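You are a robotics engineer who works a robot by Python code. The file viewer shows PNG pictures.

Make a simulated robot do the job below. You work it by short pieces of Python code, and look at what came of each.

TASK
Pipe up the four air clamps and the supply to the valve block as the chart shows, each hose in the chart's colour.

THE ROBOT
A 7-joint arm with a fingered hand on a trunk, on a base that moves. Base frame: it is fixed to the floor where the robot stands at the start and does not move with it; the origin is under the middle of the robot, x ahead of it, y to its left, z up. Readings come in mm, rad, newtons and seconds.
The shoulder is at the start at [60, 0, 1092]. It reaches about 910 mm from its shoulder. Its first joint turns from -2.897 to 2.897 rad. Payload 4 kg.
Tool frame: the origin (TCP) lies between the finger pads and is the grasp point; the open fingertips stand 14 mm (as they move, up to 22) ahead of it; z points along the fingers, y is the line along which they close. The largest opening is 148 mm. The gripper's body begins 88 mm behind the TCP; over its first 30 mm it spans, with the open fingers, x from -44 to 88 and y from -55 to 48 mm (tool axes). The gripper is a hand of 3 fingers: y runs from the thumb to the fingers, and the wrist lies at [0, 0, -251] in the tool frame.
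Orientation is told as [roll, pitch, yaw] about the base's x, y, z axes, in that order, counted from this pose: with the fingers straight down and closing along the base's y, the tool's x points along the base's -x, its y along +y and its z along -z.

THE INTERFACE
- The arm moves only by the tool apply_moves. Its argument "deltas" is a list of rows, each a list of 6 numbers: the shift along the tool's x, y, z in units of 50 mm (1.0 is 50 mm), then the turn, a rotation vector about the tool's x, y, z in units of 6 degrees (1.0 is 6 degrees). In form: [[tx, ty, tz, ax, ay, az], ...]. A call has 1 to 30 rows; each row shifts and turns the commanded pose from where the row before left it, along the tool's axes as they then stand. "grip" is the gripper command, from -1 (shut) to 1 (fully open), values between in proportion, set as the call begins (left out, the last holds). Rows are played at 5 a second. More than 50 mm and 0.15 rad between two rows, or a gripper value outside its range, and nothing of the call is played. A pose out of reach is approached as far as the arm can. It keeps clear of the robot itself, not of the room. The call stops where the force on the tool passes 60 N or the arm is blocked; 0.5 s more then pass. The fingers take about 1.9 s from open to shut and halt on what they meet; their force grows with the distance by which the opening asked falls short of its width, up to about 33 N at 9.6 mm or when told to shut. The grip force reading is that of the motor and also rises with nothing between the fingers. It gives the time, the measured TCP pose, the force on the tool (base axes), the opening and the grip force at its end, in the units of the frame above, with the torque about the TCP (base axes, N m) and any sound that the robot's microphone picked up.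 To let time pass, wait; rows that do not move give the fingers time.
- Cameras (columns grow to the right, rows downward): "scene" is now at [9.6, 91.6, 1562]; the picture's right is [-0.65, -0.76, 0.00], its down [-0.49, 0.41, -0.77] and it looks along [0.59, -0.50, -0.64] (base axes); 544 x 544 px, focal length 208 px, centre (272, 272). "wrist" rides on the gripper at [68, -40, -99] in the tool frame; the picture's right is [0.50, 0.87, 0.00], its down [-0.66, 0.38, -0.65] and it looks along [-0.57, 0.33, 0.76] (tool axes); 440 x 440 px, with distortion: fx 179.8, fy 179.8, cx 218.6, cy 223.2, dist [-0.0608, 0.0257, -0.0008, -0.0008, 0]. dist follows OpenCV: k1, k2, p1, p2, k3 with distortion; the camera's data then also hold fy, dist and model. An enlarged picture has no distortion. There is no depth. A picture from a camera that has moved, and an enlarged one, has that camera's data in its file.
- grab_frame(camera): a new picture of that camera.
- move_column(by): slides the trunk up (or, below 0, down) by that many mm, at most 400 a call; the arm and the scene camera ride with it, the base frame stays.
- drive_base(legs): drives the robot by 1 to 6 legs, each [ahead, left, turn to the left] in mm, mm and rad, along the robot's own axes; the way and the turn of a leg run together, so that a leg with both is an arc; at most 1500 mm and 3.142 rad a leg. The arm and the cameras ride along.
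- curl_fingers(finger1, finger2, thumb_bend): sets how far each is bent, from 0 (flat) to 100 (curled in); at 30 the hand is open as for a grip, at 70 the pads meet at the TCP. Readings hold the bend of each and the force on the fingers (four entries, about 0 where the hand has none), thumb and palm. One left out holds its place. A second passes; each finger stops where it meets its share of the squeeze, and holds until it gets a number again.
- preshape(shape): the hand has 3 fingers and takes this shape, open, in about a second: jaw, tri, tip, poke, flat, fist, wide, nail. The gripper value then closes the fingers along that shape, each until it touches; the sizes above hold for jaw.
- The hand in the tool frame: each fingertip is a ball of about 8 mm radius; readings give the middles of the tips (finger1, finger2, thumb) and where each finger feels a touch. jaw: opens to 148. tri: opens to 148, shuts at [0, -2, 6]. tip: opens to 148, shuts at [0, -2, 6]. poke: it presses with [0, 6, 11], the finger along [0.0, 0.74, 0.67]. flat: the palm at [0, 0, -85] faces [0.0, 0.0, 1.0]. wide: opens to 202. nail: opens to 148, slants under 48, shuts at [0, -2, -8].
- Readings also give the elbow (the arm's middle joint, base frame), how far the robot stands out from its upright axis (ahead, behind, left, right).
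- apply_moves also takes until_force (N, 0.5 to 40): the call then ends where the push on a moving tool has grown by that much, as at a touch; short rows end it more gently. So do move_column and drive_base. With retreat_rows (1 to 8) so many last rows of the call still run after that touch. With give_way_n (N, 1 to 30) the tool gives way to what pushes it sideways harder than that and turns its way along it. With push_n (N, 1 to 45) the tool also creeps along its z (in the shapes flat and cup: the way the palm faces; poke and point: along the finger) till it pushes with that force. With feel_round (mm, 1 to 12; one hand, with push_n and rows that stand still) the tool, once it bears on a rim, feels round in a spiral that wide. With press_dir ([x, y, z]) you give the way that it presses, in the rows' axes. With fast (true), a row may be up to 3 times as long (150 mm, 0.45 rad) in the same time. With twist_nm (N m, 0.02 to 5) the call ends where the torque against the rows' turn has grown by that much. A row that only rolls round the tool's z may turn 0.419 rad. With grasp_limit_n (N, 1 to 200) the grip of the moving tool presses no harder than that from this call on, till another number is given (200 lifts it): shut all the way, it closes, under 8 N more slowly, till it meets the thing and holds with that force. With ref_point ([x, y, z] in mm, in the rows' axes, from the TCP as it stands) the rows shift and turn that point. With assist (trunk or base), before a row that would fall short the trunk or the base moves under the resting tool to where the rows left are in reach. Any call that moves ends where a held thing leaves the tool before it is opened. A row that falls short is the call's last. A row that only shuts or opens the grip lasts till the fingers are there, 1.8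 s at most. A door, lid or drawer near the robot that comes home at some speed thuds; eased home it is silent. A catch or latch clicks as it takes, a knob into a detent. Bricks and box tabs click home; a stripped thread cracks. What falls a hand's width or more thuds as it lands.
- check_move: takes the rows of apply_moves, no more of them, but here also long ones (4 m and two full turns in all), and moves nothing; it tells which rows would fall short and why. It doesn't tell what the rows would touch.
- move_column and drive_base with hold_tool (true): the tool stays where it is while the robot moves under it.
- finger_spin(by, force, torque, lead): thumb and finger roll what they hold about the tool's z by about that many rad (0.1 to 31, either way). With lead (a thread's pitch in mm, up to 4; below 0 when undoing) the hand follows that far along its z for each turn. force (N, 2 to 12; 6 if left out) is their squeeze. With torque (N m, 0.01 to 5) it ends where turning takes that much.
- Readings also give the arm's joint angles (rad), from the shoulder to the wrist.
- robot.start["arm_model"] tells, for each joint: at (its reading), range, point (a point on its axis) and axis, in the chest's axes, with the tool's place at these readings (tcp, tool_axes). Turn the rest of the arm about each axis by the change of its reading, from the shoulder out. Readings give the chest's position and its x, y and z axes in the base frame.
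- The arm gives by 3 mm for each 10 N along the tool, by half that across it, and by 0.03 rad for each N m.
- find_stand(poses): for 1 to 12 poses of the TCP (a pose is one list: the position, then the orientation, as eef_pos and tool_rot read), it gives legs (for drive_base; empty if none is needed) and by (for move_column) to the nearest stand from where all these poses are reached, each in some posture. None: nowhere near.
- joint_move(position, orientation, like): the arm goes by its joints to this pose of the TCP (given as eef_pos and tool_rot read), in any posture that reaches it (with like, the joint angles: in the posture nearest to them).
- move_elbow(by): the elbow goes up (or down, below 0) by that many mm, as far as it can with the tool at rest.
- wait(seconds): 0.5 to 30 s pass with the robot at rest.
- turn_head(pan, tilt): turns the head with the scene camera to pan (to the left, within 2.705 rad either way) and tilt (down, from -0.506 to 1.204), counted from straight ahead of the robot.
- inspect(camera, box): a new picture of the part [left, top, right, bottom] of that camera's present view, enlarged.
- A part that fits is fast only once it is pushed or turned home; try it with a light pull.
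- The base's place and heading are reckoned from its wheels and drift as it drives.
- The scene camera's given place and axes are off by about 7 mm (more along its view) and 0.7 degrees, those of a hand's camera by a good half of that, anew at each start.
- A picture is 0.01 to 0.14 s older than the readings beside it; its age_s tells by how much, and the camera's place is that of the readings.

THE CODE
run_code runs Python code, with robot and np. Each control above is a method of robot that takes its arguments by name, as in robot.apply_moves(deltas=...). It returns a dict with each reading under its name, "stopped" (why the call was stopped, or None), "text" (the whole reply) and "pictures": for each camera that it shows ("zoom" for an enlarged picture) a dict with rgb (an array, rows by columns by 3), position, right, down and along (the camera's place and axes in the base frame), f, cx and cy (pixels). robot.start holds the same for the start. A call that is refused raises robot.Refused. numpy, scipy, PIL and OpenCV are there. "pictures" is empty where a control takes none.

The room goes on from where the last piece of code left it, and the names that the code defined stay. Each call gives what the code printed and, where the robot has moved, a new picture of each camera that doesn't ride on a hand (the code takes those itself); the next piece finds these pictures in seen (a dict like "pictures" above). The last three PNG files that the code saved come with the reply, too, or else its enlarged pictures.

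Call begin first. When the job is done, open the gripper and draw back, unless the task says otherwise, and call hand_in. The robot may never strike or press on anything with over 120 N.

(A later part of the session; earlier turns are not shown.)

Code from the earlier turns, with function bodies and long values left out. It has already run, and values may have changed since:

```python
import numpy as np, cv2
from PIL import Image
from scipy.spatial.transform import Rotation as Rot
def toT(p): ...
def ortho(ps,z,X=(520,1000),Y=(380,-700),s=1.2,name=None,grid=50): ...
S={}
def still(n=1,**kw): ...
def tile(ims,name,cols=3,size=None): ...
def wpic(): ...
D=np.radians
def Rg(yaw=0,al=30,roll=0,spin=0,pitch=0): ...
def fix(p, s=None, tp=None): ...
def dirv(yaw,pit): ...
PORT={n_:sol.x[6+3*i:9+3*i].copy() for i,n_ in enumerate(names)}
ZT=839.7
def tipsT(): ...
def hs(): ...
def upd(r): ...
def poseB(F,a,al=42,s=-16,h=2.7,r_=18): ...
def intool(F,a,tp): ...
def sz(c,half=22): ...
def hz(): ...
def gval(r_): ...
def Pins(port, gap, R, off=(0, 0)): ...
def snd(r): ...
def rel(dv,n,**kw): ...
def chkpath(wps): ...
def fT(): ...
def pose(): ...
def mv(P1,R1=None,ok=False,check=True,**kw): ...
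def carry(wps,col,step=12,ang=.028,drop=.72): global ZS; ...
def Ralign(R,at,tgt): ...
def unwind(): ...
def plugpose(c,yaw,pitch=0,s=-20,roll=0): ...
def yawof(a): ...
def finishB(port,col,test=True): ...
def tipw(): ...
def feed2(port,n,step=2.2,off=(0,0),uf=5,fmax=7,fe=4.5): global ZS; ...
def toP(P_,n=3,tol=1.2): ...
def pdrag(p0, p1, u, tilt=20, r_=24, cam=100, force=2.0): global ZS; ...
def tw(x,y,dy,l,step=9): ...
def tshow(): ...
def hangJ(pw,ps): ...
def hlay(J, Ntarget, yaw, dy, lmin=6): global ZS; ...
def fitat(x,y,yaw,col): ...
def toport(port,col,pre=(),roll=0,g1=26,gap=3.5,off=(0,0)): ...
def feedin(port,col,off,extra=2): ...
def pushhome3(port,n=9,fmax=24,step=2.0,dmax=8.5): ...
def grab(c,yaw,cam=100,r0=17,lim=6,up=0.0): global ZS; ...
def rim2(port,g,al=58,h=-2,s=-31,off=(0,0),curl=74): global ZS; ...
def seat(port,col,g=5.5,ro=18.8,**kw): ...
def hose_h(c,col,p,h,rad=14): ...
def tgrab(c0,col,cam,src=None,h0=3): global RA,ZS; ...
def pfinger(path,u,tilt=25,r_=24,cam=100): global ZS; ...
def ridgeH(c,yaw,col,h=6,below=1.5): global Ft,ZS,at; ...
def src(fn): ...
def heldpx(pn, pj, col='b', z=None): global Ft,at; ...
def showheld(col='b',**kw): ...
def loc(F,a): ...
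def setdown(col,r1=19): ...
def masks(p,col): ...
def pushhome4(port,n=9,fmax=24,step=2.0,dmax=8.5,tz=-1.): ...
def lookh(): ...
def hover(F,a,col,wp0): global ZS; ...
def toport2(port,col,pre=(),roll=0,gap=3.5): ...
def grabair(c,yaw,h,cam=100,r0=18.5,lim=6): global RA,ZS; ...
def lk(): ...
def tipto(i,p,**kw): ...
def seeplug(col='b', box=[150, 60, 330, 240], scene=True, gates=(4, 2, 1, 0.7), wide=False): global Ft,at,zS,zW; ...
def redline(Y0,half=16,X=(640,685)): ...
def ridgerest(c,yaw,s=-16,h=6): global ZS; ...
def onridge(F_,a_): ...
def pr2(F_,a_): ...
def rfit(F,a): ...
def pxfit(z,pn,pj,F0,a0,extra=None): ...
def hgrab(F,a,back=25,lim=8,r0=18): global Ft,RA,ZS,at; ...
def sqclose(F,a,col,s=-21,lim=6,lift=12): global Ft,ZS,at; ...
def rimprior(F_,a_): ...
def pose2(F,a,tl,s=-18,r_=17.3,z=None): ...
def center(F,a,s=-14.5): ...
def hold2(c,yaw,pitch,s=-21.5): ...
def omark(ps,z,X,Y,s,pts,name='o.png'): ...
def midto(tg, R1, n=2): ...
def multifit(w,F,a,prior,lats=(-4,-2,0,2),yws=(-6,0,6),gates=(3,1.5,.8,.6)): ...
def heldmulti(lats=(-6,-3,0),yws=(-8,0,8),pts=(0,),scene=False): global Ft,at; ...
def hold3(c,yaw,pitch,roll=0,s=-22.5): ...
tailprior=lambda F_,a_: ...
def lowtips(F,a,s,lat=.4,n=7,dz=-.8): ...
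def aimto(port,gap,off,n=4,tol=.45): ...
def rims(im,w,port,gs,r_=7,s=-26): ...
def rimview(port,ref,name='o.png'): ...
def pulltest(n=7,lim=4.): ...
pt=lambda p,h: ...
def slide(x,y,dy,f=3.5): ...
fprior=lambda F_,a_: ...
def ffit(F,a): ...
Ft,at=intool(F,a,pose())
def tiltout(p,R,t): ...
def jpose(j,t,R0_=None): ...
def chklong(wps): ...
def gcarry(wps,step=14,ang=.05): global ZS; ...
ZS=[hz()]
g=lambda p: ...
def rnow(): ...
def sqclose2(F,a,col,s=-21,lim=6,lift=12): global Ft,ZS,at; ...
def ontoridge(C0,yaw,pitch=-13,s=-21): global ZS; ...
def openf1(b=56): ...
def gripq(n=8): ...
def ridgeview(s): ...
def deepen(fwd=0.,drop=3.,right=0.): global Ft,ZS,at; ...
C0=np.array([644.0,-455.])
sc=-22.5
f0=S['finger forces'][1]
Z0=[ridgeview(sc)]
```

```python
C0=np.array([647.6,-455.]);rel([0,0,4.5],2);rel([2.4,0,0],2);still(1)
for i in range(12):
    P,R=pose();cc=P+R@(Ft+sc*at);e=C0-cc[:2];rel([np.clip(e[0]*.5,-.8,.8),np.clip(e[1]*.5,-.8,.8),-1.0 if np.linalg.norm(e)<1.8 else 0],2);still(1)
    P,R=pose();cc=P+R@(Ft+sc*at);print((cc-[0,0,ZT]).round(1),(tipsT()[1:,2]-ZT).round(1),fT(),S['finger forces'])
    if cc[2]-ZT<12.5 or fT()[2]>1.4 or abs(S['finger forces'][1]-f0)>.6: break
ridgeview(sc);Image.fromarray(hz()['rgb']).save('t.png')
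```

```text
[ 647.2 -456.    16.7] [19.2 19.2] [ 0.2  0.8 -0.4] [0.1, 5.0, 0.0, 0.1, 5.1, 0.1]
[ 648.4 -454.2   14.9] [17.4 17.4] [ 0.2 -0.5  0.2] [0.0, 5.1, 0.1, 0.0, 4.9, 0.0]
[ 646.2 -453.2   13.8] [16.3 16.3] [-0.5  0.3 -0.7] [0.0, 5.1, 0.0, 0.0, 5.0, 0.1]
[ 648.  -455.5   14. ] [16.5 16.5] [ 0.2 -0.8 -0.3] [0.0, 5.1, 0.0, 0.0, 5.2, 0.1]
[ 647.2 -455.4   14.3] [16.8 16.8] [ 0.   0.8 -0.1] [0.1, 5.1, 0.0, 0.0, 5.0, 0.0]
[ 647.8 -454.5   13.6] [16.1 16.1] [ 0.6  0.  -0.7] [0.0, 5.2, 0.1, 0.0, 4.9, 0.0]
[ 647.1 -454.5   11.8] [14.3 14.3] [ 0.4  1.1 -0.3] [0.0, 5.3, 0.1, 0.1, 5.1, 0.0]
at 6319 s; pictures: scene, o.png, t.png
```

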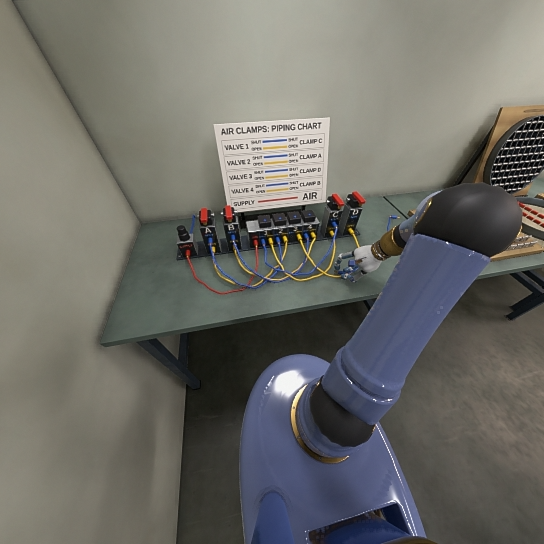

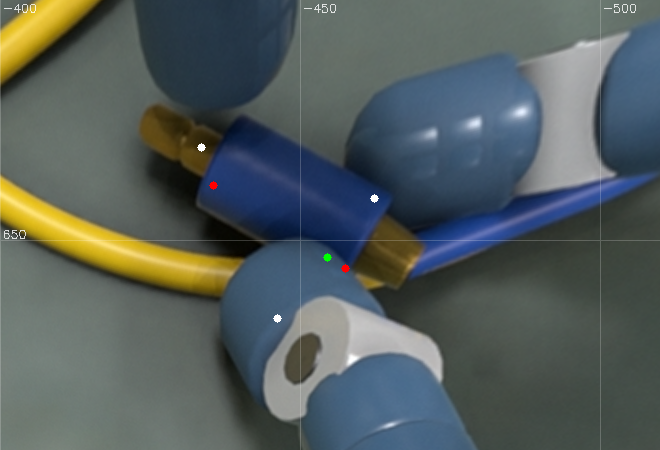

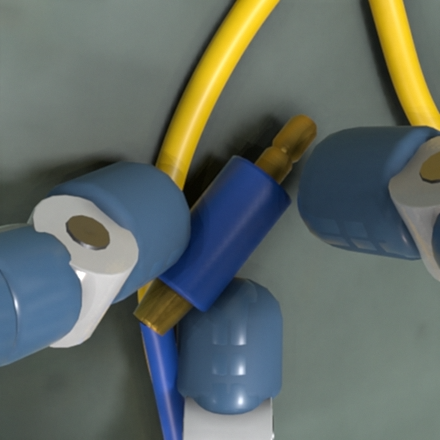

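```python
C0=np.array([645.6,-455.]);rel([0,0,3.5],2);rel([-1.4,0,0],2);still(1)
for i in range(12):
    P,R=pose();cc=P+R@(Ft+sc*at);e=C0-cc[:2];rel([np.clip(e[0]*.5,-.8,.8),np.clip(e[1]*.5,-.8,.8),-1.0 if np.linalg.norm(e)<1.8 else 0],2);still(1)
    P,R=pose();cc=P+R@(Ft+sc*at);print((cc-[0,0,ZT]).round(1),(tipsT()[1:,2]-ZT).round(1),fT(),S['finger forces'])
    if cc[2]-ZT<12.3 or fT()[2]>1.4 or abs(S['finger forces'][1]-f0)>.6: break
upd(robot.curl_fingers(finger1=63))
deepen(1.5,4.,0.);openf1();heldmulti(lats=(-2,1),yws=(-8,0),pts=(0,-8,-16));gripq(8)
```

```text
[ 646.2 -455.5   15.4] [17.9 17.9] [-0.4 -0.2  0.3] [0.0, 5.2, 0.0, 0.0, 5.0, 0.1]
[ 645.7 -455.3   14.9] [17.4 17.4] [ 0.5 -0.8 -0.3] [0.0, 5.1, 0.0, 0.1, 5.1, 0.0]
[ 645.2 -453.2   13.5] [16. 16.] [-0.6  0.2  0.1] [0.0, 5.2, 0.0, 0.0, 5.0, 0.1]
[ 645.4 -454.2   13.3] [15.8 15.8] [-0.1  0.9  0. ] [0.1, 5.1, 0.0, 0.0, 5.1, 0.0]
[ 646.5 -454.    11.9] [14.4 14.4] [-0.3 -0.   0.6] [0.0, 5.1, 0.1, 0.0, 5.2, 0.0]
[63.0, 65.0, 65.0] [0.0, 0.0, 0.0, 0.0, 0.0, 0.0] [[661.6, -435.8, 26.2], [656.7, -463.3, 13.0], [632.3, -445.2, 12.7]] [-0.8  0.9 -0.9]
[-1.2 -1.7  0.7] [11.  11.3] [0.0, 0.0, 0.0, 0.0, 0.0, 0.0] [0.3 0.4 1. ]
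[-0.1 -0.9  1.2] [11.5 11.8] [0.0, 0.0, 0.0, 0.0, 0.0, 0.1] [ 0.1 -0.5  0.5]
[-0.5 -0.3  0.2] [10.5 10.8] [0.0, 0.0, 0.0, 0.0, 0.1, 0.1] [ 0.1 -0.5  0.3]
bend [67.0, 66.0, 67.0] ff [2.7, 3.7, 0.1, 0.0, 4.1, 0.0] gf 4.0 tips [[13.0, 7.1, 5.2], [-12.5, 8.3, 5.3], [0.2, -13.5, 6.3]] touch [[12.0, 5.2, 12.8], [-8.1, 3.4, 6.3], [-2.7, -8.0, 5.5]]
[13.  12.1] [0.6 0.3 0.7]
bend [68.0, 67.0, 67.0] ff [1.7, 4.8, 0.0, 0.0, 5.0, 0.0] gf 3.9 tips [[11.3, 6.4, 3.4], [-10.1, 9.1, 6.0], [0.2, -13.5, 6.3]] touch [[6.7, 3.8, 9.8], [-8.0, 4.0, 6.4], [-1.9, -8.1, 4.9]]
[ 661.3 -433.8  859. ] yaw 52.6 pitch -20.7 [136] 0.137 tips [[5.7, -2.0, 27.3], [-22.1, -12.7, -3.0], [-20.8, 11.9, -3.5]] touch [[-20.6, -6.4, -1.1], [-20.1, 6.1, -1.7]] AL 48.8 [0.1, 4.9, 0.1, 0.0, 5.1, 0.0]
sep 24.6 normals up [ 7.9 11.4] fwd [2.9 4.9] [5.  5.  5.  5.  5.1 5.1 5.1 5. ] [[-10.7, 8.9, 6.2], [0.3, -13.1, 6.4]]
at 6339 s; pictures: scene, t.png, o.png
```

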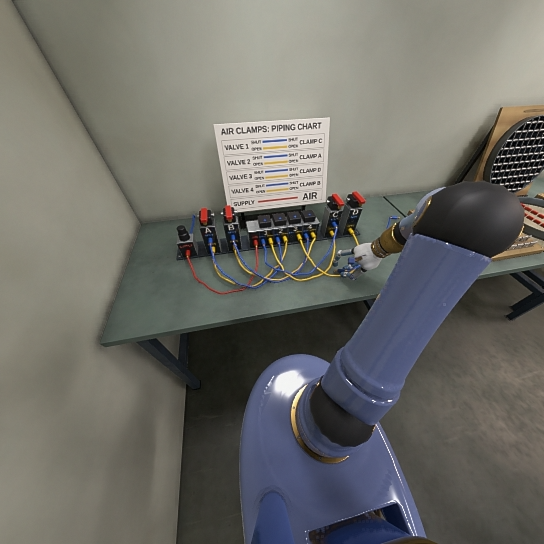

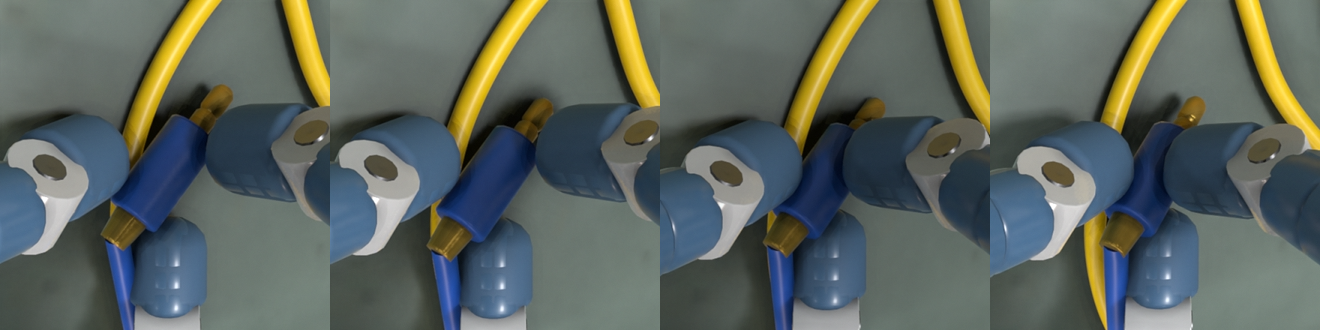

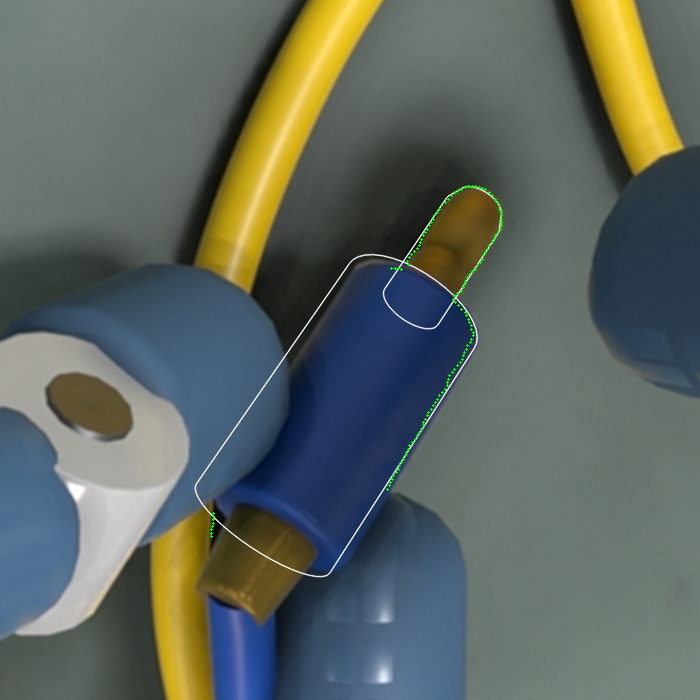

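```python
AL=49
wps=[plugpose((632,-430,ZT+32),52,-14),plugpose((615,-350,ZT+32),52,-10),plugpose((615,-270,ZT+32),52,-10),plugpose((620,-195,ZT+34),52,-10),plugpose((655,-205,892),38,-8),plugpose((682,-238,899),24,-5),plugpose((712,-274,901),11,-2),plugpose((745,-298,899),3),plugpose((770,-307,893),0)]
t=chkpath(wps);print(t)
if t.startswith('every'): carry(wps,'b',step=8,ang=.03,drop=.7)
Image.fromarray(wpic()['rgb']).resize((600,600)).save('o.png')
```

```text
every row is in reach
[ 632. -431.  877.] 4.95 0.0 [56.0, 67.0, 68.0] [0.955, 0.391, 0.152, 1.986, 0.719, 0.925, -1.094]
[ 614. -353.  879.] 5.05 0.0 [56.0, 67.0, 68.0] [0.946, 0.258, 0.222, 2.239, 0.894, 0.843, -1.192]
[ 614. -270.  877.] 4.95 0.0 [56.0, 67.0, 68.0] [0.846, 0.155, 0.318, 2.407, 1.075, 0.717, -1.204]
[ 621. -196.  879.] 5.1 0.1 [56.0, 67.0, 68.0] [0.709, 0.089, 0.428, 2.478, 1.229, 0.595, -1.127]
[ 654. -204.  899.] 4.95 0.1 [56.0, 67.0, 68.0] [0.675, 0.044, 0.449, 2.468, 1.401, 0.475, -1.019]
[ 680. -240.  904.] 5.0 0.1 [56.0, 67.0, 68.0] [0.667, 0.056, 0.442, 2.466, 1.724, 0.353, -1.129]
[ 710. -273.  908.] 5.0 0.0 [56.0, 67.0, 68.0] [0.583, 0.105, 0.379, 2.44, 2.34, 0.272, -1.559]
[ 742. -298.  905.] 4.9 0.1 [56.0, 67.0, 68.0] [0.414, 0.185, 0.222, 2.36, 2.747, 0.26, -1.845]
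[ 768. -308.  899.] 5.05 0.0 [56.0, 67.0, 68.0] [0.22, 0.257, 0.038, 2.279, 2.876, 0.257, -1.911]
at 6361 s; pictures: scene, t.png, o.png
```

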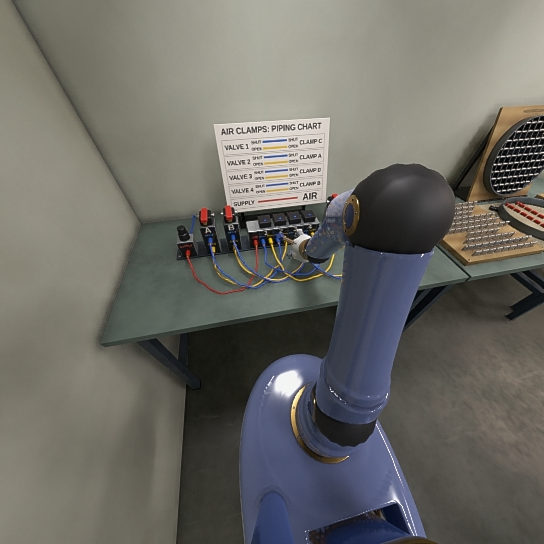

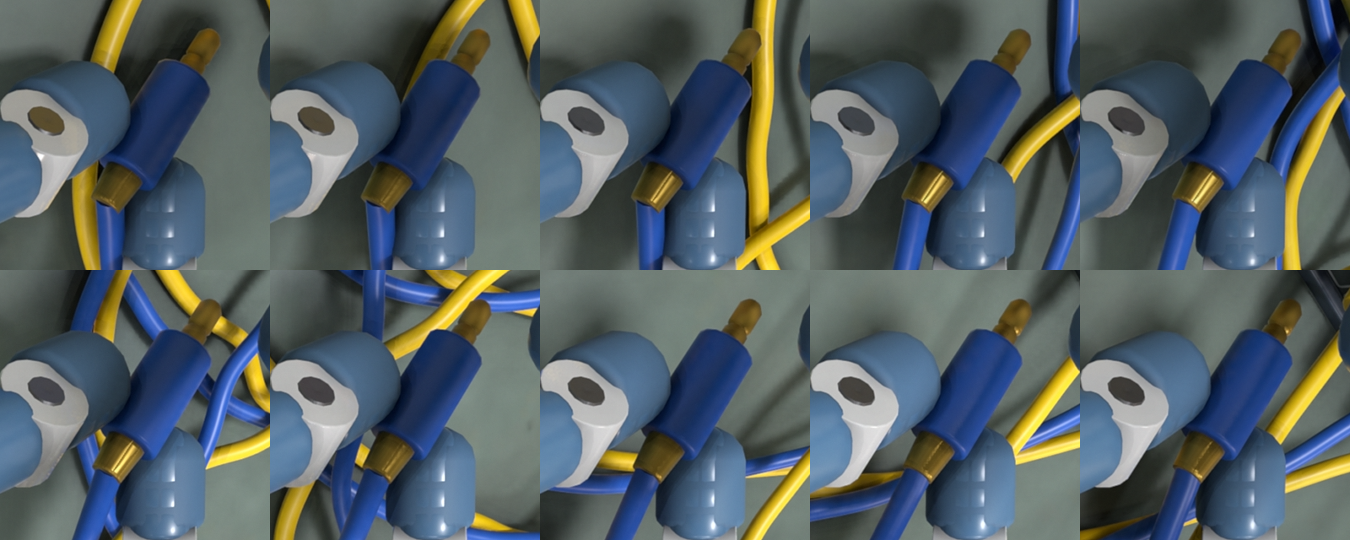

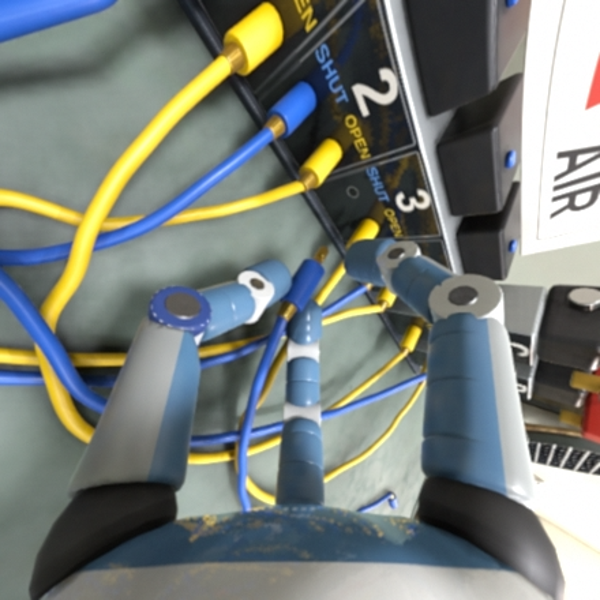

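```python
heldmulti(lats=(0,),yws=(0,),pts=(0,));gripq(4);p=PORT['3S'];print(p)
for ro in (0,-5,-9):
    print(ro,chkpath([plugpose((p[0]-62,p[1],p[2]+2),0,roll=ro),plugpose((p[0]-46,p[1],p[2]),0,roll=ro),plugpose((p[0]-24,p[1],p[2]),0,roll=ro),poseB(p-[5,0,0],np.array([1.,0,0]),50,s=-31,h=-2,r_=13),poseB(p,np.array([1.,0,0]),50,s=-30,h=-2,r_=13)]))
```

```text
[ 791.9 -309.1  892.5] yaw 0.6 pitch -1.6 [141] 0.122 tips [[3.6, -0.7, 29.3], [-23.4, -12.1, -1.4], [-21.9, 12.4, -2.7]] touch [[-22.9, -6.4, 0.6], [-21.5, 6.8, -0.8]] AL 50.3 [0.0, 5.0, 0.0, 0.0, 5.1, 0.1]
sep 24.6 normals up [18.5 12. ] fwd [-0.4  4.1] [4.9 5.  5.  4.9] [[-10.7, 8.9, 6.2], [0.3, -13.1, 6.4]]
[ 858.138 -307.744  882.922]
0 every row is in reach
-5 every row is in reach
-9 every row is in reach
at 6362 s; pictures: scene, o.png
```

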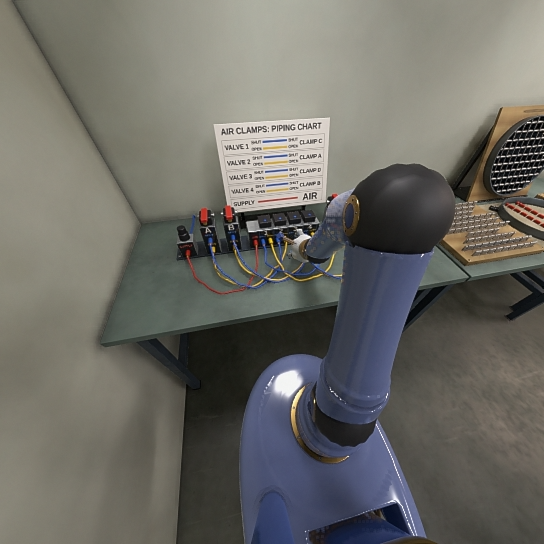

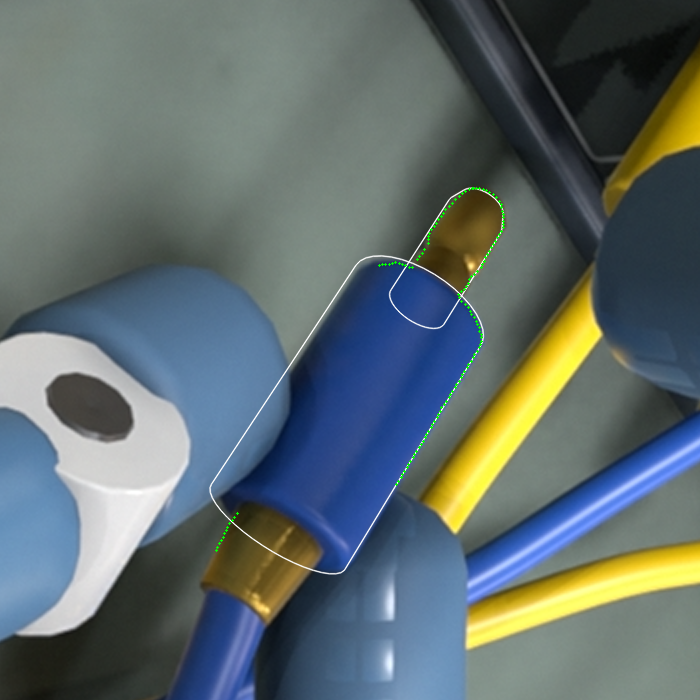

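```python
AL=50;off=toport2('3S','b',roll=-7,gap=8);hs();print((tipsT()-PORT['3S']).round(1))
```

```text
[ 793. -305.  891.] 5.05 0.0 [56.0, 67.0, 68.0] [-0.414, 0.393, -0.588, 2.232, 2.875, 0.34, -1.796]
[ 808. -305.  888.] 4.95 0.0 [56.0, 67.0, 68.0] [-0.468, 0.452, -0.66, 2.18, 2.756, 0.339, -1.639]
ring (array([0. , 0.1, 0.3]), 0.92) [-12.5   0.6  -1. ] [ 1. -0. -0.]
tip-port [-8.  -0.6 -1.7] [-0.   0.9  0.3] [0.0, 5.1, 0.1, 0.0, 5.3, 0.0]
off [0.1 0.2] axis [ 1.    -0.    -0.001] [-0.51, 0.48, -0.717, 2.162, 2.67, 0.346, -1.534]
bend [56.0, 67.0, 68.0] ff [0.0, 5.1, 0.1, 0.0, 5.3, 0.0] gf 5.5 tips [[31.0, 16.9, 6.7], [-10.7, 8.9, 6.2], [0.3, -13.1, 6.4]] touch [None, [-7.1, 4.5, 5.1], [-1.1, -7.1, 6.5]]
[[-18.1   3.   27.4]
 [-45.1 -12.1  -1.6]
 [-43.6  12.   -5.9]]
at 6368 s; pictures: scene, t.png, o.png, aim.png
```

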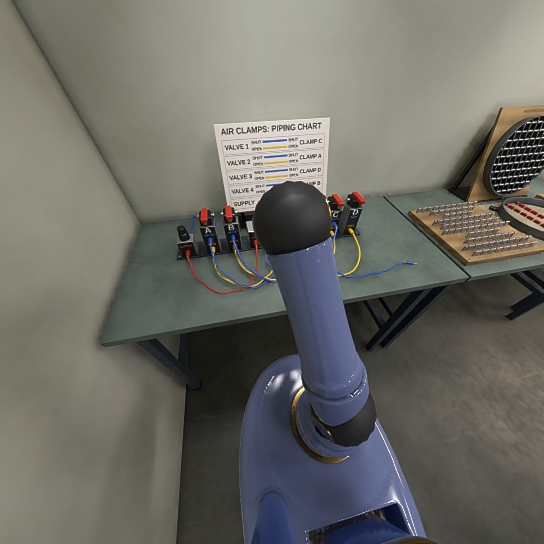

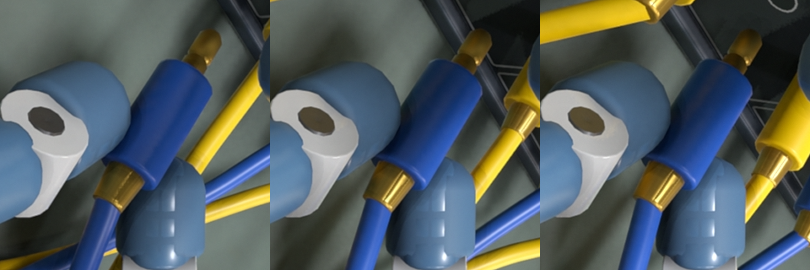

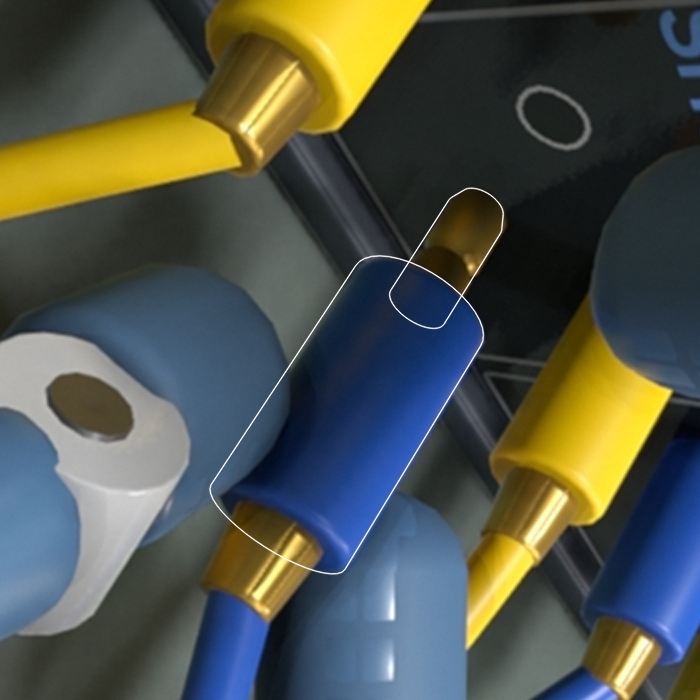

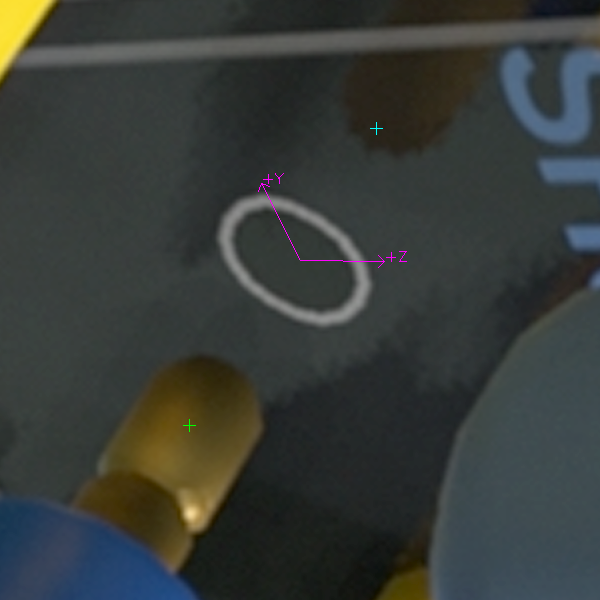

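```python
for i in range(5):
    upd(robot.curl_fingers(finger1=66))
    if S['bend'][0]>=66 or S['finger forces'][0]>.5: break
print(S['bend'],S['finger forces']);aimto('3S',2.5,(-1.2,-1.7));print((tipsT()-PORT['3S']).round(1),S['joint angles'])
```

```text
[66.0, 67.0, 68.0] [1.1, 4.0, 0.0, 0.1, 4.5, 0.0]
tip-port [-2.9 -1.6 -1.4] [-0.9  0.7  0.9] [1.0, 3.7, 0.0, 0.1, 4.2, 0.0]
[[-27.3   1.8  13.3]
 [-40.3 -14.7  -1.2]
 [-38.5  11.   -5.6]] [-0.555, 0.515, -0.778, 2.145, 2.59, 0.36, -1.424]
at 6376 s; pictures: scene, aim.png
```

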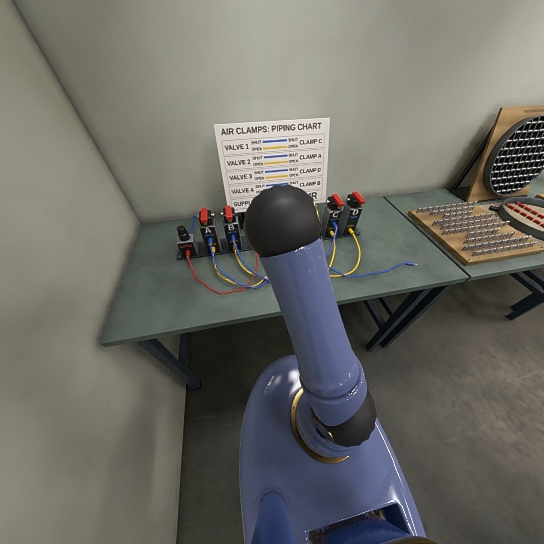

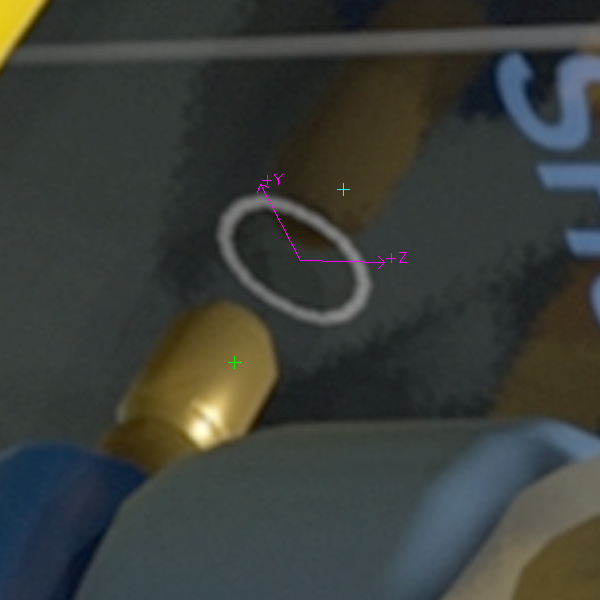

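```python
P,R=pose();Fw=P+R@Ft;aw=R@at;pc=Fw-22*aw;Q=Rot.from_euler('y',D(2.7)).as_matrix();Ft,at=intool(pc+Q@(Fw-pc),Q@aw,(P,R));print((R@at).round(3))
R=Ralign(R,at,[1,0,0]);mv(Pins('3S',3,R,(-.7,-.9)),R,step=1.5,ang=.02,until_force=2.5);still(1);aimto('3S',2,(-.7,-.9))
```

```text
[ 0.999 -0.002 -0.048]
tip-port [-2.7 -0.5 -0.9] [-0.7  0.1  0.6] [1.0, 3.7, 0.1, 0.0, 4.3, 0.1]
at 6377 s; pictures: scene, aim.png
```

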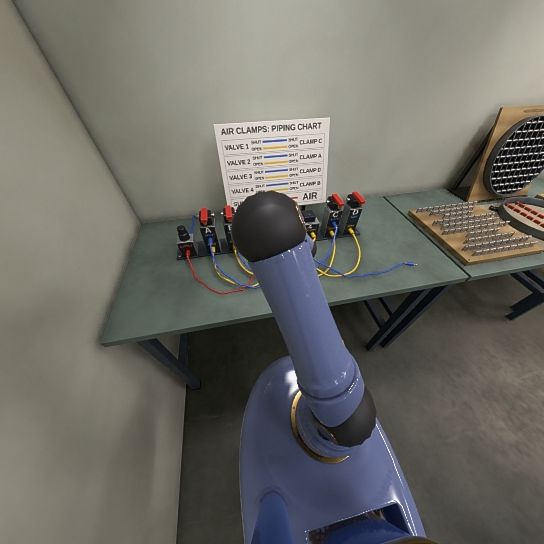

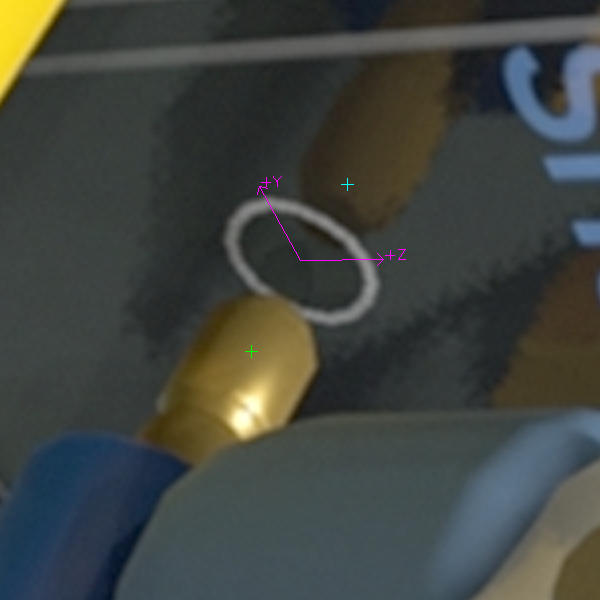

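```python
feed2('3S',8,step=1.8,off=(-.5,-.9),uf=3,fmax=5.5,fe=3.2)
hs();print((tipsT()-PORT['3S']).round(1))
def rimview(port,ref,name='o.png',gs=(0,3,6)):
    w=hz();im=np.ascontiguousarray(cv2.resize(np.asarray(w['rgb']).astype(np.uint8),None,fx=2,fy=2,interpolation=cv2.INTER_CUBIC))
    if ref: rims(im,w,ref,(0,))
    rims(im,w,port,gs);Image.fromarray(im[60:760,100:800]).save(name)
rimview('3S','2O',gs=(4,6,8))
```

```text
[-2.   0.7 -0.1] [-1.4  0.2  0.1] [1.1 3.7 4.4] [25.5, 26.2, 23.8] False []
[-0.2 -0.9 -1.7] [-1.7  0.7  0. ] [0.9 3.6 4.3] [25.5, 26.2, 23.8] False []
[ 1.2 -0.6 -1.7] [-2.2 -0.1  0.8] [0.9 3.8 4.3] [25.5, 26.2, 23.8] False []
[ 3.7 -2.6  0.8] [-2.9  1.2  0. ] [0.8 3.9 4.6] [25.5, 26.2, 23.8] False []
[ 5.4 -1.5 -0.5] [-4.8  0.1  0.1] [1.2 3.6 4.4] [24.0, 26.2, 23.4] False []
[ 5.  -1.  -0.8] [-5.1  0.9  0.2] [1.4 3.7 4.5] [23.8, 24.7, 23.4] False []
[ 6.   0.2 -0.7] [-7.1 -0.5  1.1] [1.1 3.9 5.7] [23.8, 24.7, 23.4] False []
bend [67.0, 66.0, 68.0] ff [1.1, 3.9, 0.1, 0.0, 5.7, 0.0] gf 5.2 tips [[12.2, 7.1, 4.7], [-11.6, 8.6, 5.7], [0.3, -13.1, 6.4]] touch [[7.2, 3.2, 9.0], [-8.1, 5.8, 5.3], [0.7, -9.1, 3.2]]
[[-19.7   2.7  13.8]
 [-32.2 -11.2  -1.2]
 [-29.3  13.1  -5. ]]
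at 6385 s; pictures: scene, t.png, o.png
```

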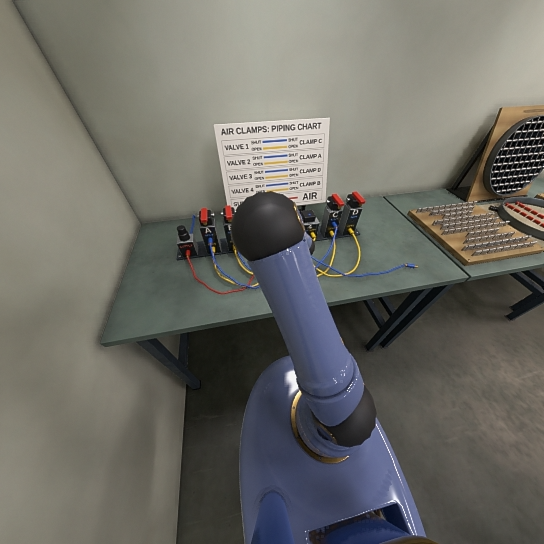

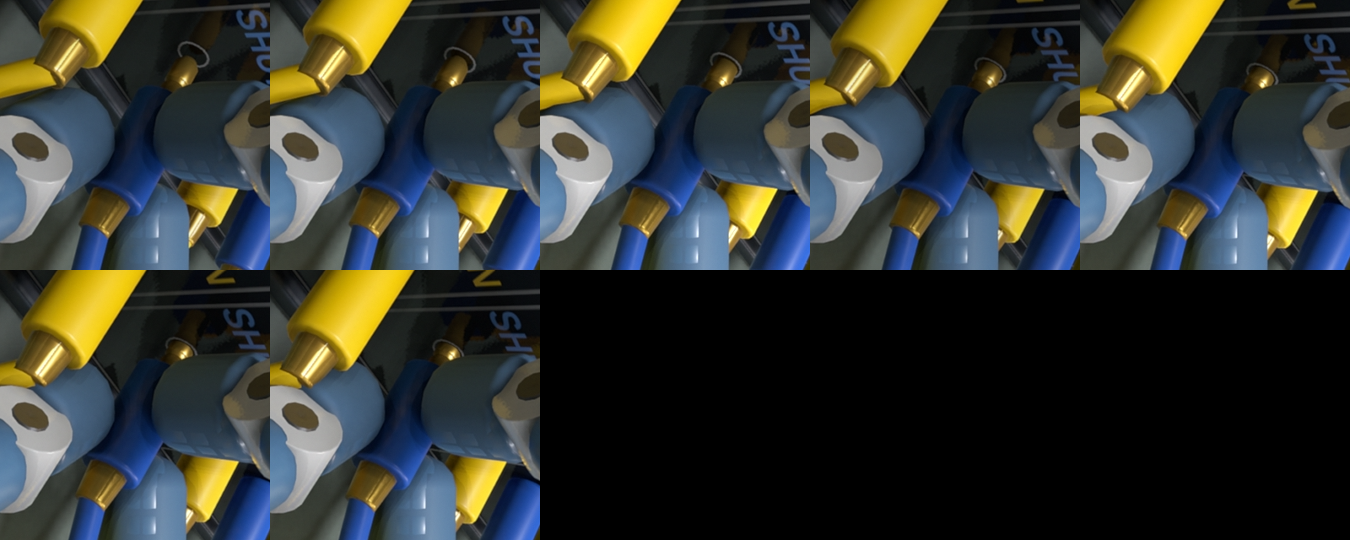

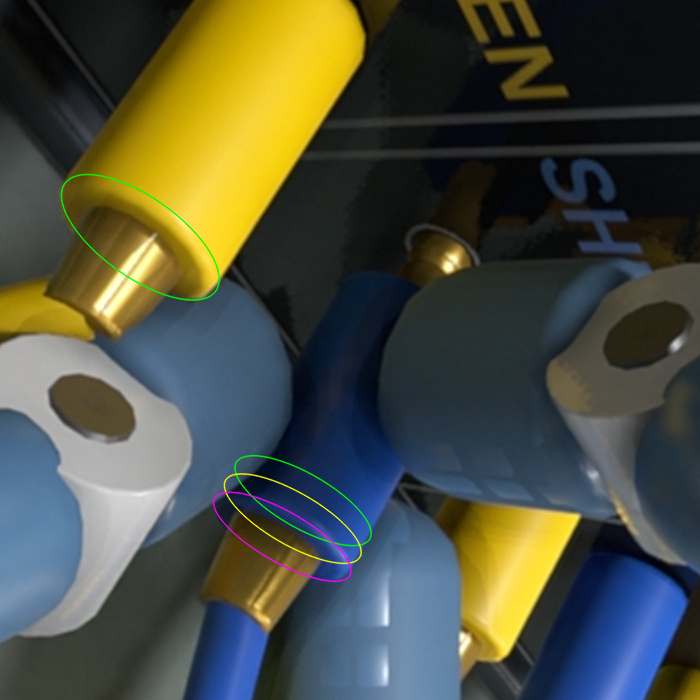

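```python
P,R=pose();ax0=P+R@Ft;Q=Rot.from_rotvec([D(-10),0,0]).as_matrix();f=fT();Pc=P-f*.22
r=mv(ax0+Q@(Pc-ax0)-[1.,0,0],Q@R,step=1.5,ang=.02,until_force=6);still(2);print(r['stopped'],fT(),S['finger forces'],(tipsT()-PORT['3S']).round(1).tolist(),(tipw()-PORT['3S']).round(1));ZS=[hz()]
for i in range(4):
    e=PORT['3S']+[0,-.5,-.9]-tipw();r=rel(np.r_[1.4,np.clip(e[1:]*.5,-.7,.7)],2,until_force=5);s_=snd(r);still(2);ZS.append(hz());print((tipw()-PORT['3S']).round(1),(tipsT()-PORT['3S']).round(1).tolist(),fT(),S['finger forces'],s_)
    if fT()[0]<-10.5 or S['finger forces'][1]<2 or (tipw()-PORT['3S'])[0]>10: break
rimview('3S','2O',gs=(4,6,8));print(S['joint angles'])
```

```text
None [-3.6  0.4 -0.3] [0.5, 3.2, 0.1, 0.0, 3.8, 0.1] [[-13.1, 5.0, 13.9], [-26.8, -12.4, 0.3], [-25.2, 11.6, -6.7]] [10.1  0.9 -0.7]
[10.4  0.7 -0.6] [[-13.5, 5.6, 13.5], [-26.4, -12.6, 0.5], [-24.8, 11.4, -6.5]] [-5.5  1.2 -0.5] [0.4, 3.3, 0.0, 0.0, 4.2, 0.1] []
[-0.859, 0.792, -1.117, 2.136, 2.623, 0.469, -1.286]
at 6389 s; pictures: scene, o.png
```

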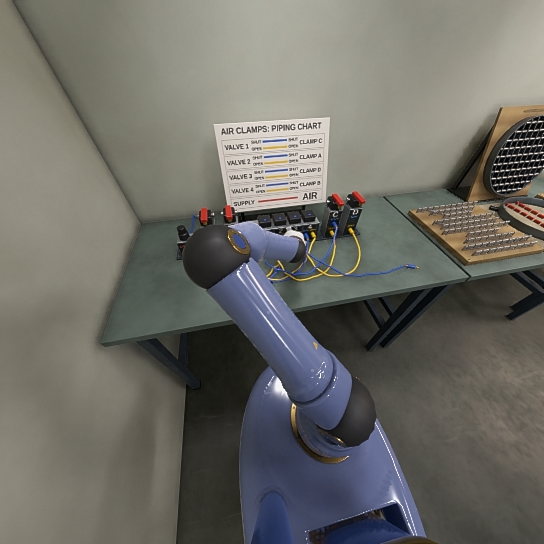

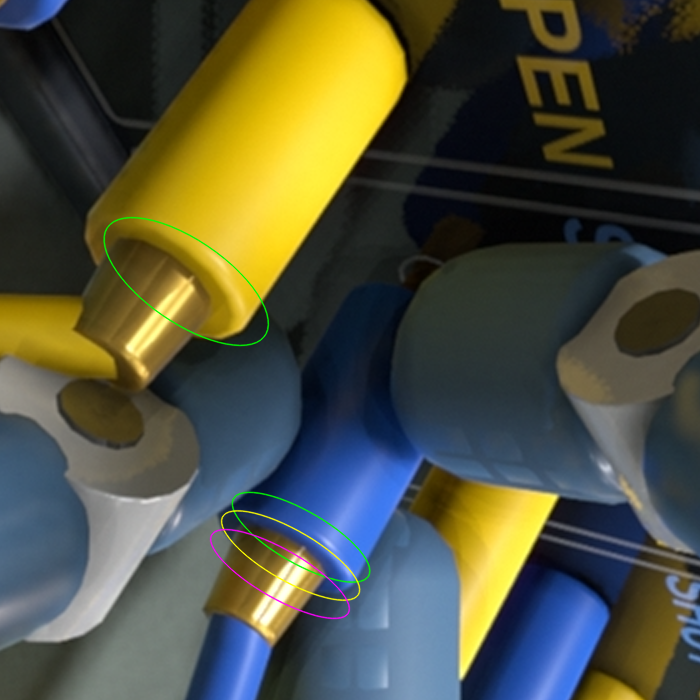

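```python
print(toT(S['elbow']).round(0))
rel([-1.2,0,0],1);still(1,grip=gval(17.3),grasp_limit_n=200);still(2);print(fT(),S['finger forces'],(tipsT()-PORT['3S']).round(1).tolist());Z0=[hz()]
t=tipsT()[1:].mean(0)-PORT['3S'];r=rel([-10,-t[1]*.7,(-2.2-t[2])*.7],6,until_force=5);still(1);print(r['stopped'],fT(),S['finger forces'],(tipsT()-PORT['3S']).round(1).tolist());Z0.append(hz())
def rimpose(port,g,al,h,roll,off=(0,0),s=-31):
    Fp=PORT[port]+[-g,off[0],off[1]];P_,R_=poseB(Fp,np.array([1.,0,0]),al,s=s,h=h,r_=13);Q=Rot.from_rotvec([D(roll),0,0]).as_matrix();return Fp+Q@(P_-Fp),Q@R_
P_,R_=rimpose('3S',5.3,50,-1.2,-9,(0,-.7));print(chkpath([(P_,R_),(P_+[8,0,0],R_)]))
r=mv(P_,R_,step=2,ang=.02,until_force=4,ok=True);still(1);e=toP(P_,tol=1.0);print('to rim',e.round(1),fT(),S['finger forces'],r['stopped'] is not None,(tipsT()-PORT['3S']).round(1).tolist(),S['joint angles'])
tile([z_['rgb'] for z_ in Z0],'t.png',2,440);rimview('3S','2O',gs=(4,6,8))
```

```text
[ 440.  -59. 1219.]
[0.2 0.8 2.8] [0.1, 0.1, 0.0, 0.0, 0.5, 0.0] [[-11.2, 7.1, 13.0], [-27.8, -12.6, -2.6], [-25.4, 16.8, -11.7]]
None [-0.4  0.9 -0.1] [0.0, 0.0, 0.0, 0.0, 0.0, 0.1] [[-20.9, 4.8, 17.7], [-38.7, -15.6, 1.3], [-35.0, 13.9, -5.7]]
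every row is in reach
to rim [ 0.8 -0.2  0.4] [-0.1  0.1  1.5] [0.1, 0.0, 0.1, 0.0, 0.1, 0.0] False [[-21.8, 3.4, 15.4], [-38.9, -16.2, -0.5], [-38.4, 14.3, -5.4]] [-0.654, 0.592, -0.956, 2.124, 2.276, 0.464, -1.155]
at 6396 s; pictures: scene, t.png, o.png
```

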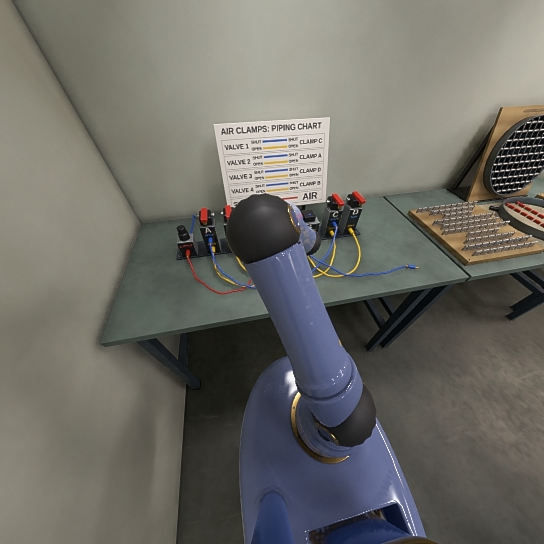

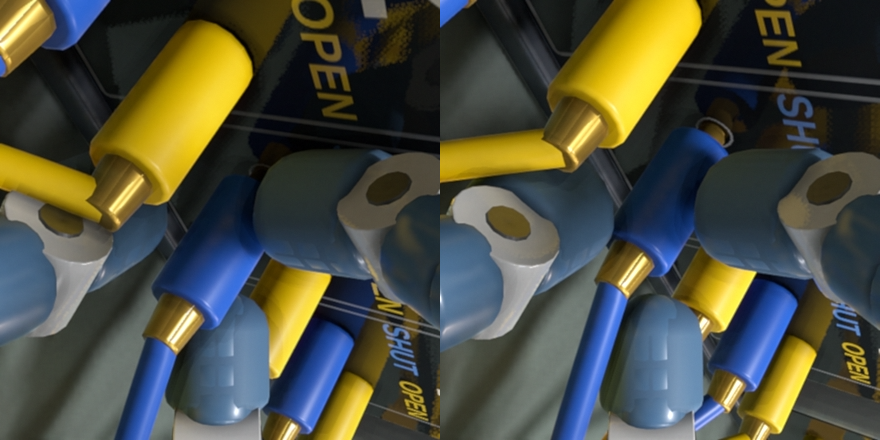

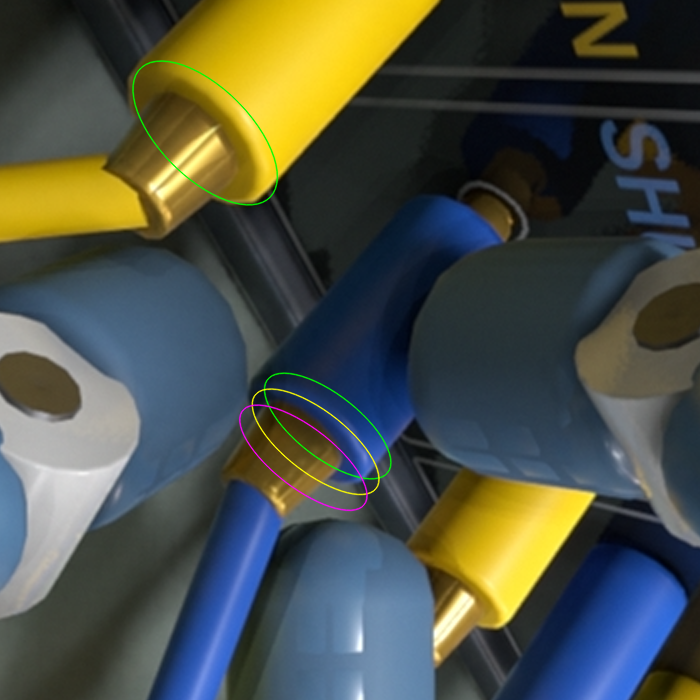

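```python
rel([0,.9,-.8],2);still(1);upd(robot.curl_fingers(finger2=74,thumb_bend=74));still(1);print(S['finger forces'],S['bend'],(tipsT()-PORT['3S']).round(1).tolist(),fT())
for i in range(4):
    tp=tipsT()[1:].mean(0)-PORT['3S']
    if abs(tp[1])<1. and abs(fT()[1])<2: break
    r=rel([0,np.clip(-tp[1]*.6,-1.4,1.4),np.clip((-1.8-tp[2])*.4,-.6,.6)],2,until_force=6);still(1);print((tipsT()-PORT['3S']).round(1).tolist(),fT(),S['finger forces'],snd(r))
rimview('3S','2O','aim.png')
if min(S['finger forces'][1],S['finger forces'][4])>5:
    ZS=[hz()];ok=pushhome4('3S',n=10,fmax=30,step=1.4,dmax=9,tz=-1.8);print(ok);rimview('3S','2O')
```

```text
[0.7, 8.6, 0.0, 0.1, 9.9, 0.0] [65.0, 68.0, 70.0] [[-23.6, 4.6, 14.2], [-36.7, -9.9, 1.2], [-37.3, 7.2, -1.5]] [-5.2  1.   0.8]
[[-23.4, 3.0, 13.2], [-36.4, -11.5, 0.2], [-36.9, 5.0, -1.6]] [-4.8  0.3  0. ] [1.3, 9.2, 0.0, 0.0, 9.5, 0.1] []
[[-23.9, 4.9, 16.5], [-37.1, -10.1, 2.0], [-37.6, 6.5, 0.2]] [-4.7 -0.7  0.1] [1.7, 10.2, 0.1, 0.0, 9.4, 0.0] []
[[-24.8, 7.5, 15.4], [-37.9, -7.6, 0.9], [-38.4, 8.9, -0.9]] [-6.2 -0.9  1.1] [2.1, 10.7, 0.0, 0.0, 9.0, 0.1] []
[ 0.5  0.  -0.5] [-37.6   0.7  -0.5] [-6.8 -0.1  2.3] [3.2, 10.9, 0.0, 0.0, 9.2, 0.0] []
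[ 0.9 -1.3 -0.1] [-37.3  -0.6  -0.1] [-8.8  0.1  2.1] [3.3, 11.2, 0.1, 0.1, 9.5, 0.0] []
[ 2.7 -0.2 -2.1] [-35.5   0.5  -2.1] [-11.6   0.2   2.2] [4.0, 11.7, 0.0, 0.0, 9.8, 0.1] []
[ 3.  -0.1 -2. ] [-35.2   0.5  -2. ] [-12.5  -0.1   1.9] [3.0, 12.2, 0.0, 0.1, 10.0, 0.0] []
[ 5.1 -0.1 -0.6] [-33.1   0.6  -0.6] [-10.1   0.4  -1. ] [1.5, 11.7, 0.0, 0.0, 10.1, 0.0] ['heard: snap']
True
at 6407 s; pictures: scene, aim.png, t.png, o.png
```

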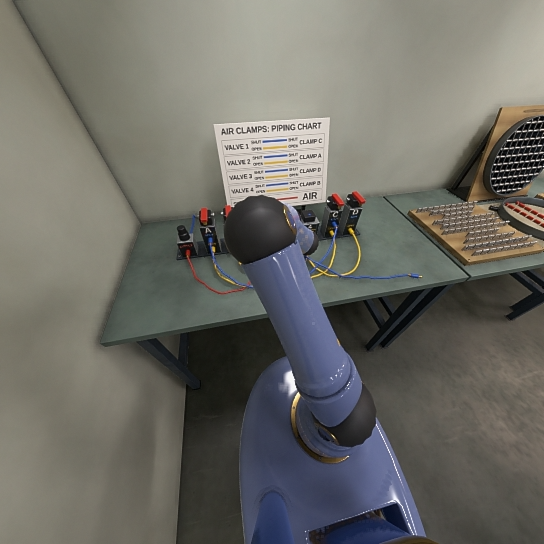

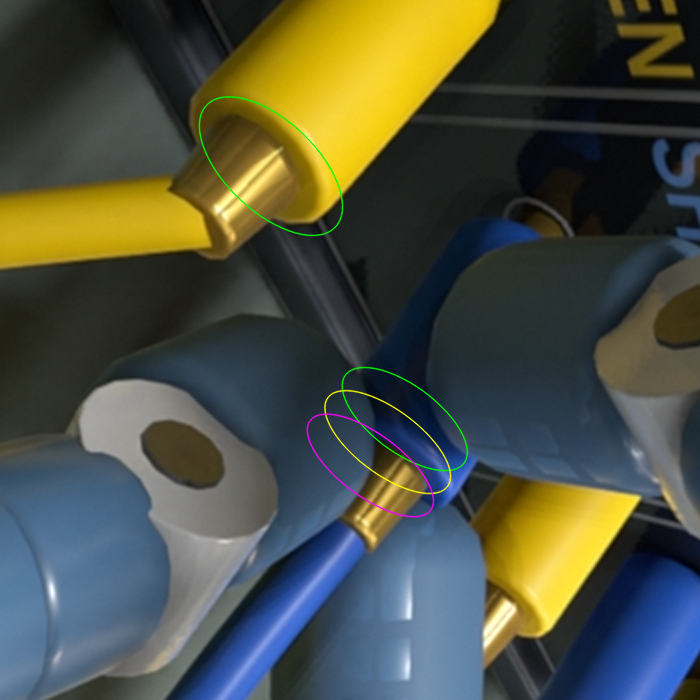

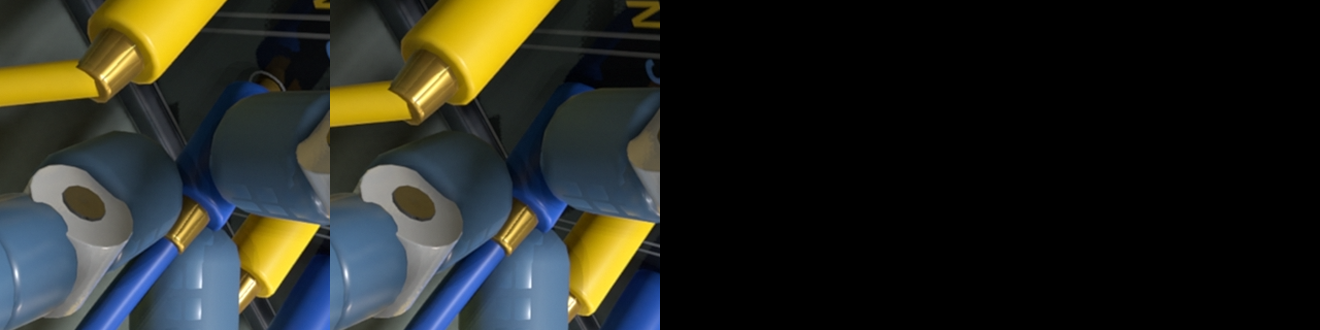

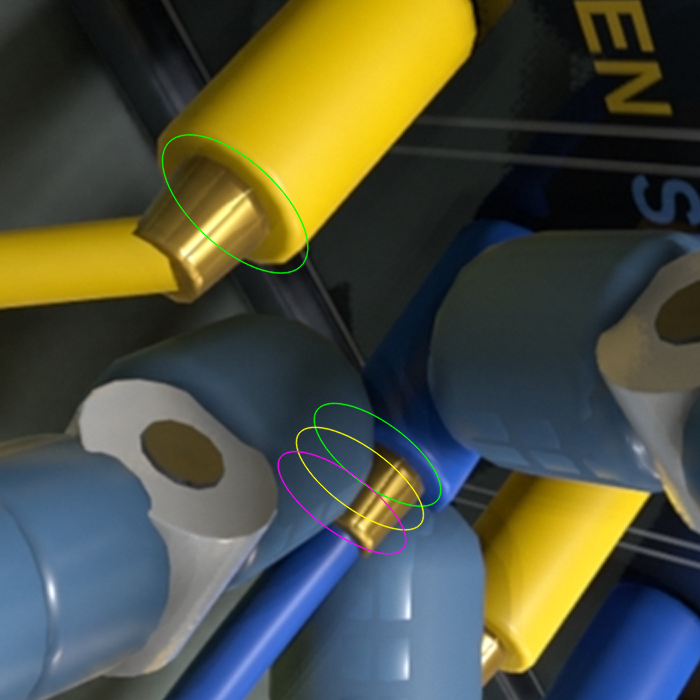

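```python
pulltest(9)
print('gap',finishB('3S','b',test=False))
unwind();mv([640,-470,1020],Rg(20,0,0,-30));still(1,grip=gval(50));still(1)
w=fix(wpic());z2=sz(np.array([640,-560,ZT]),65);ortho([w],ZT+3,(480,880),(-280,-920),1.8,'o.png');still(1,grip=gval(20.5))
```

```text
pull [(-0.3, -5.6, 11.3), (-1.1, -3.6, 10.7), (-1.4, -1.9, 10.5), (-1.5, -0.1, 10.6), (-1.2, 0.6, 10.0), (-1.5, 3.2, 9.9), (-1.6, 6.0, 9.6)]
gap 0.6 off [-1.1  0.7] axis [ 0.998 -0.001  0.055] [104] 0.166
back None [-0.8  0.1  0.6]
gap 0.6003167734040744
jm [0.54 0.02 0.06 1.78 0.09 1.18 0.54] [0.387, 0.026, -0.096, 1.784, 0.091, 1.178, 0.532] None
at 6431 s; pictures: scene, aim.png, o.png
```

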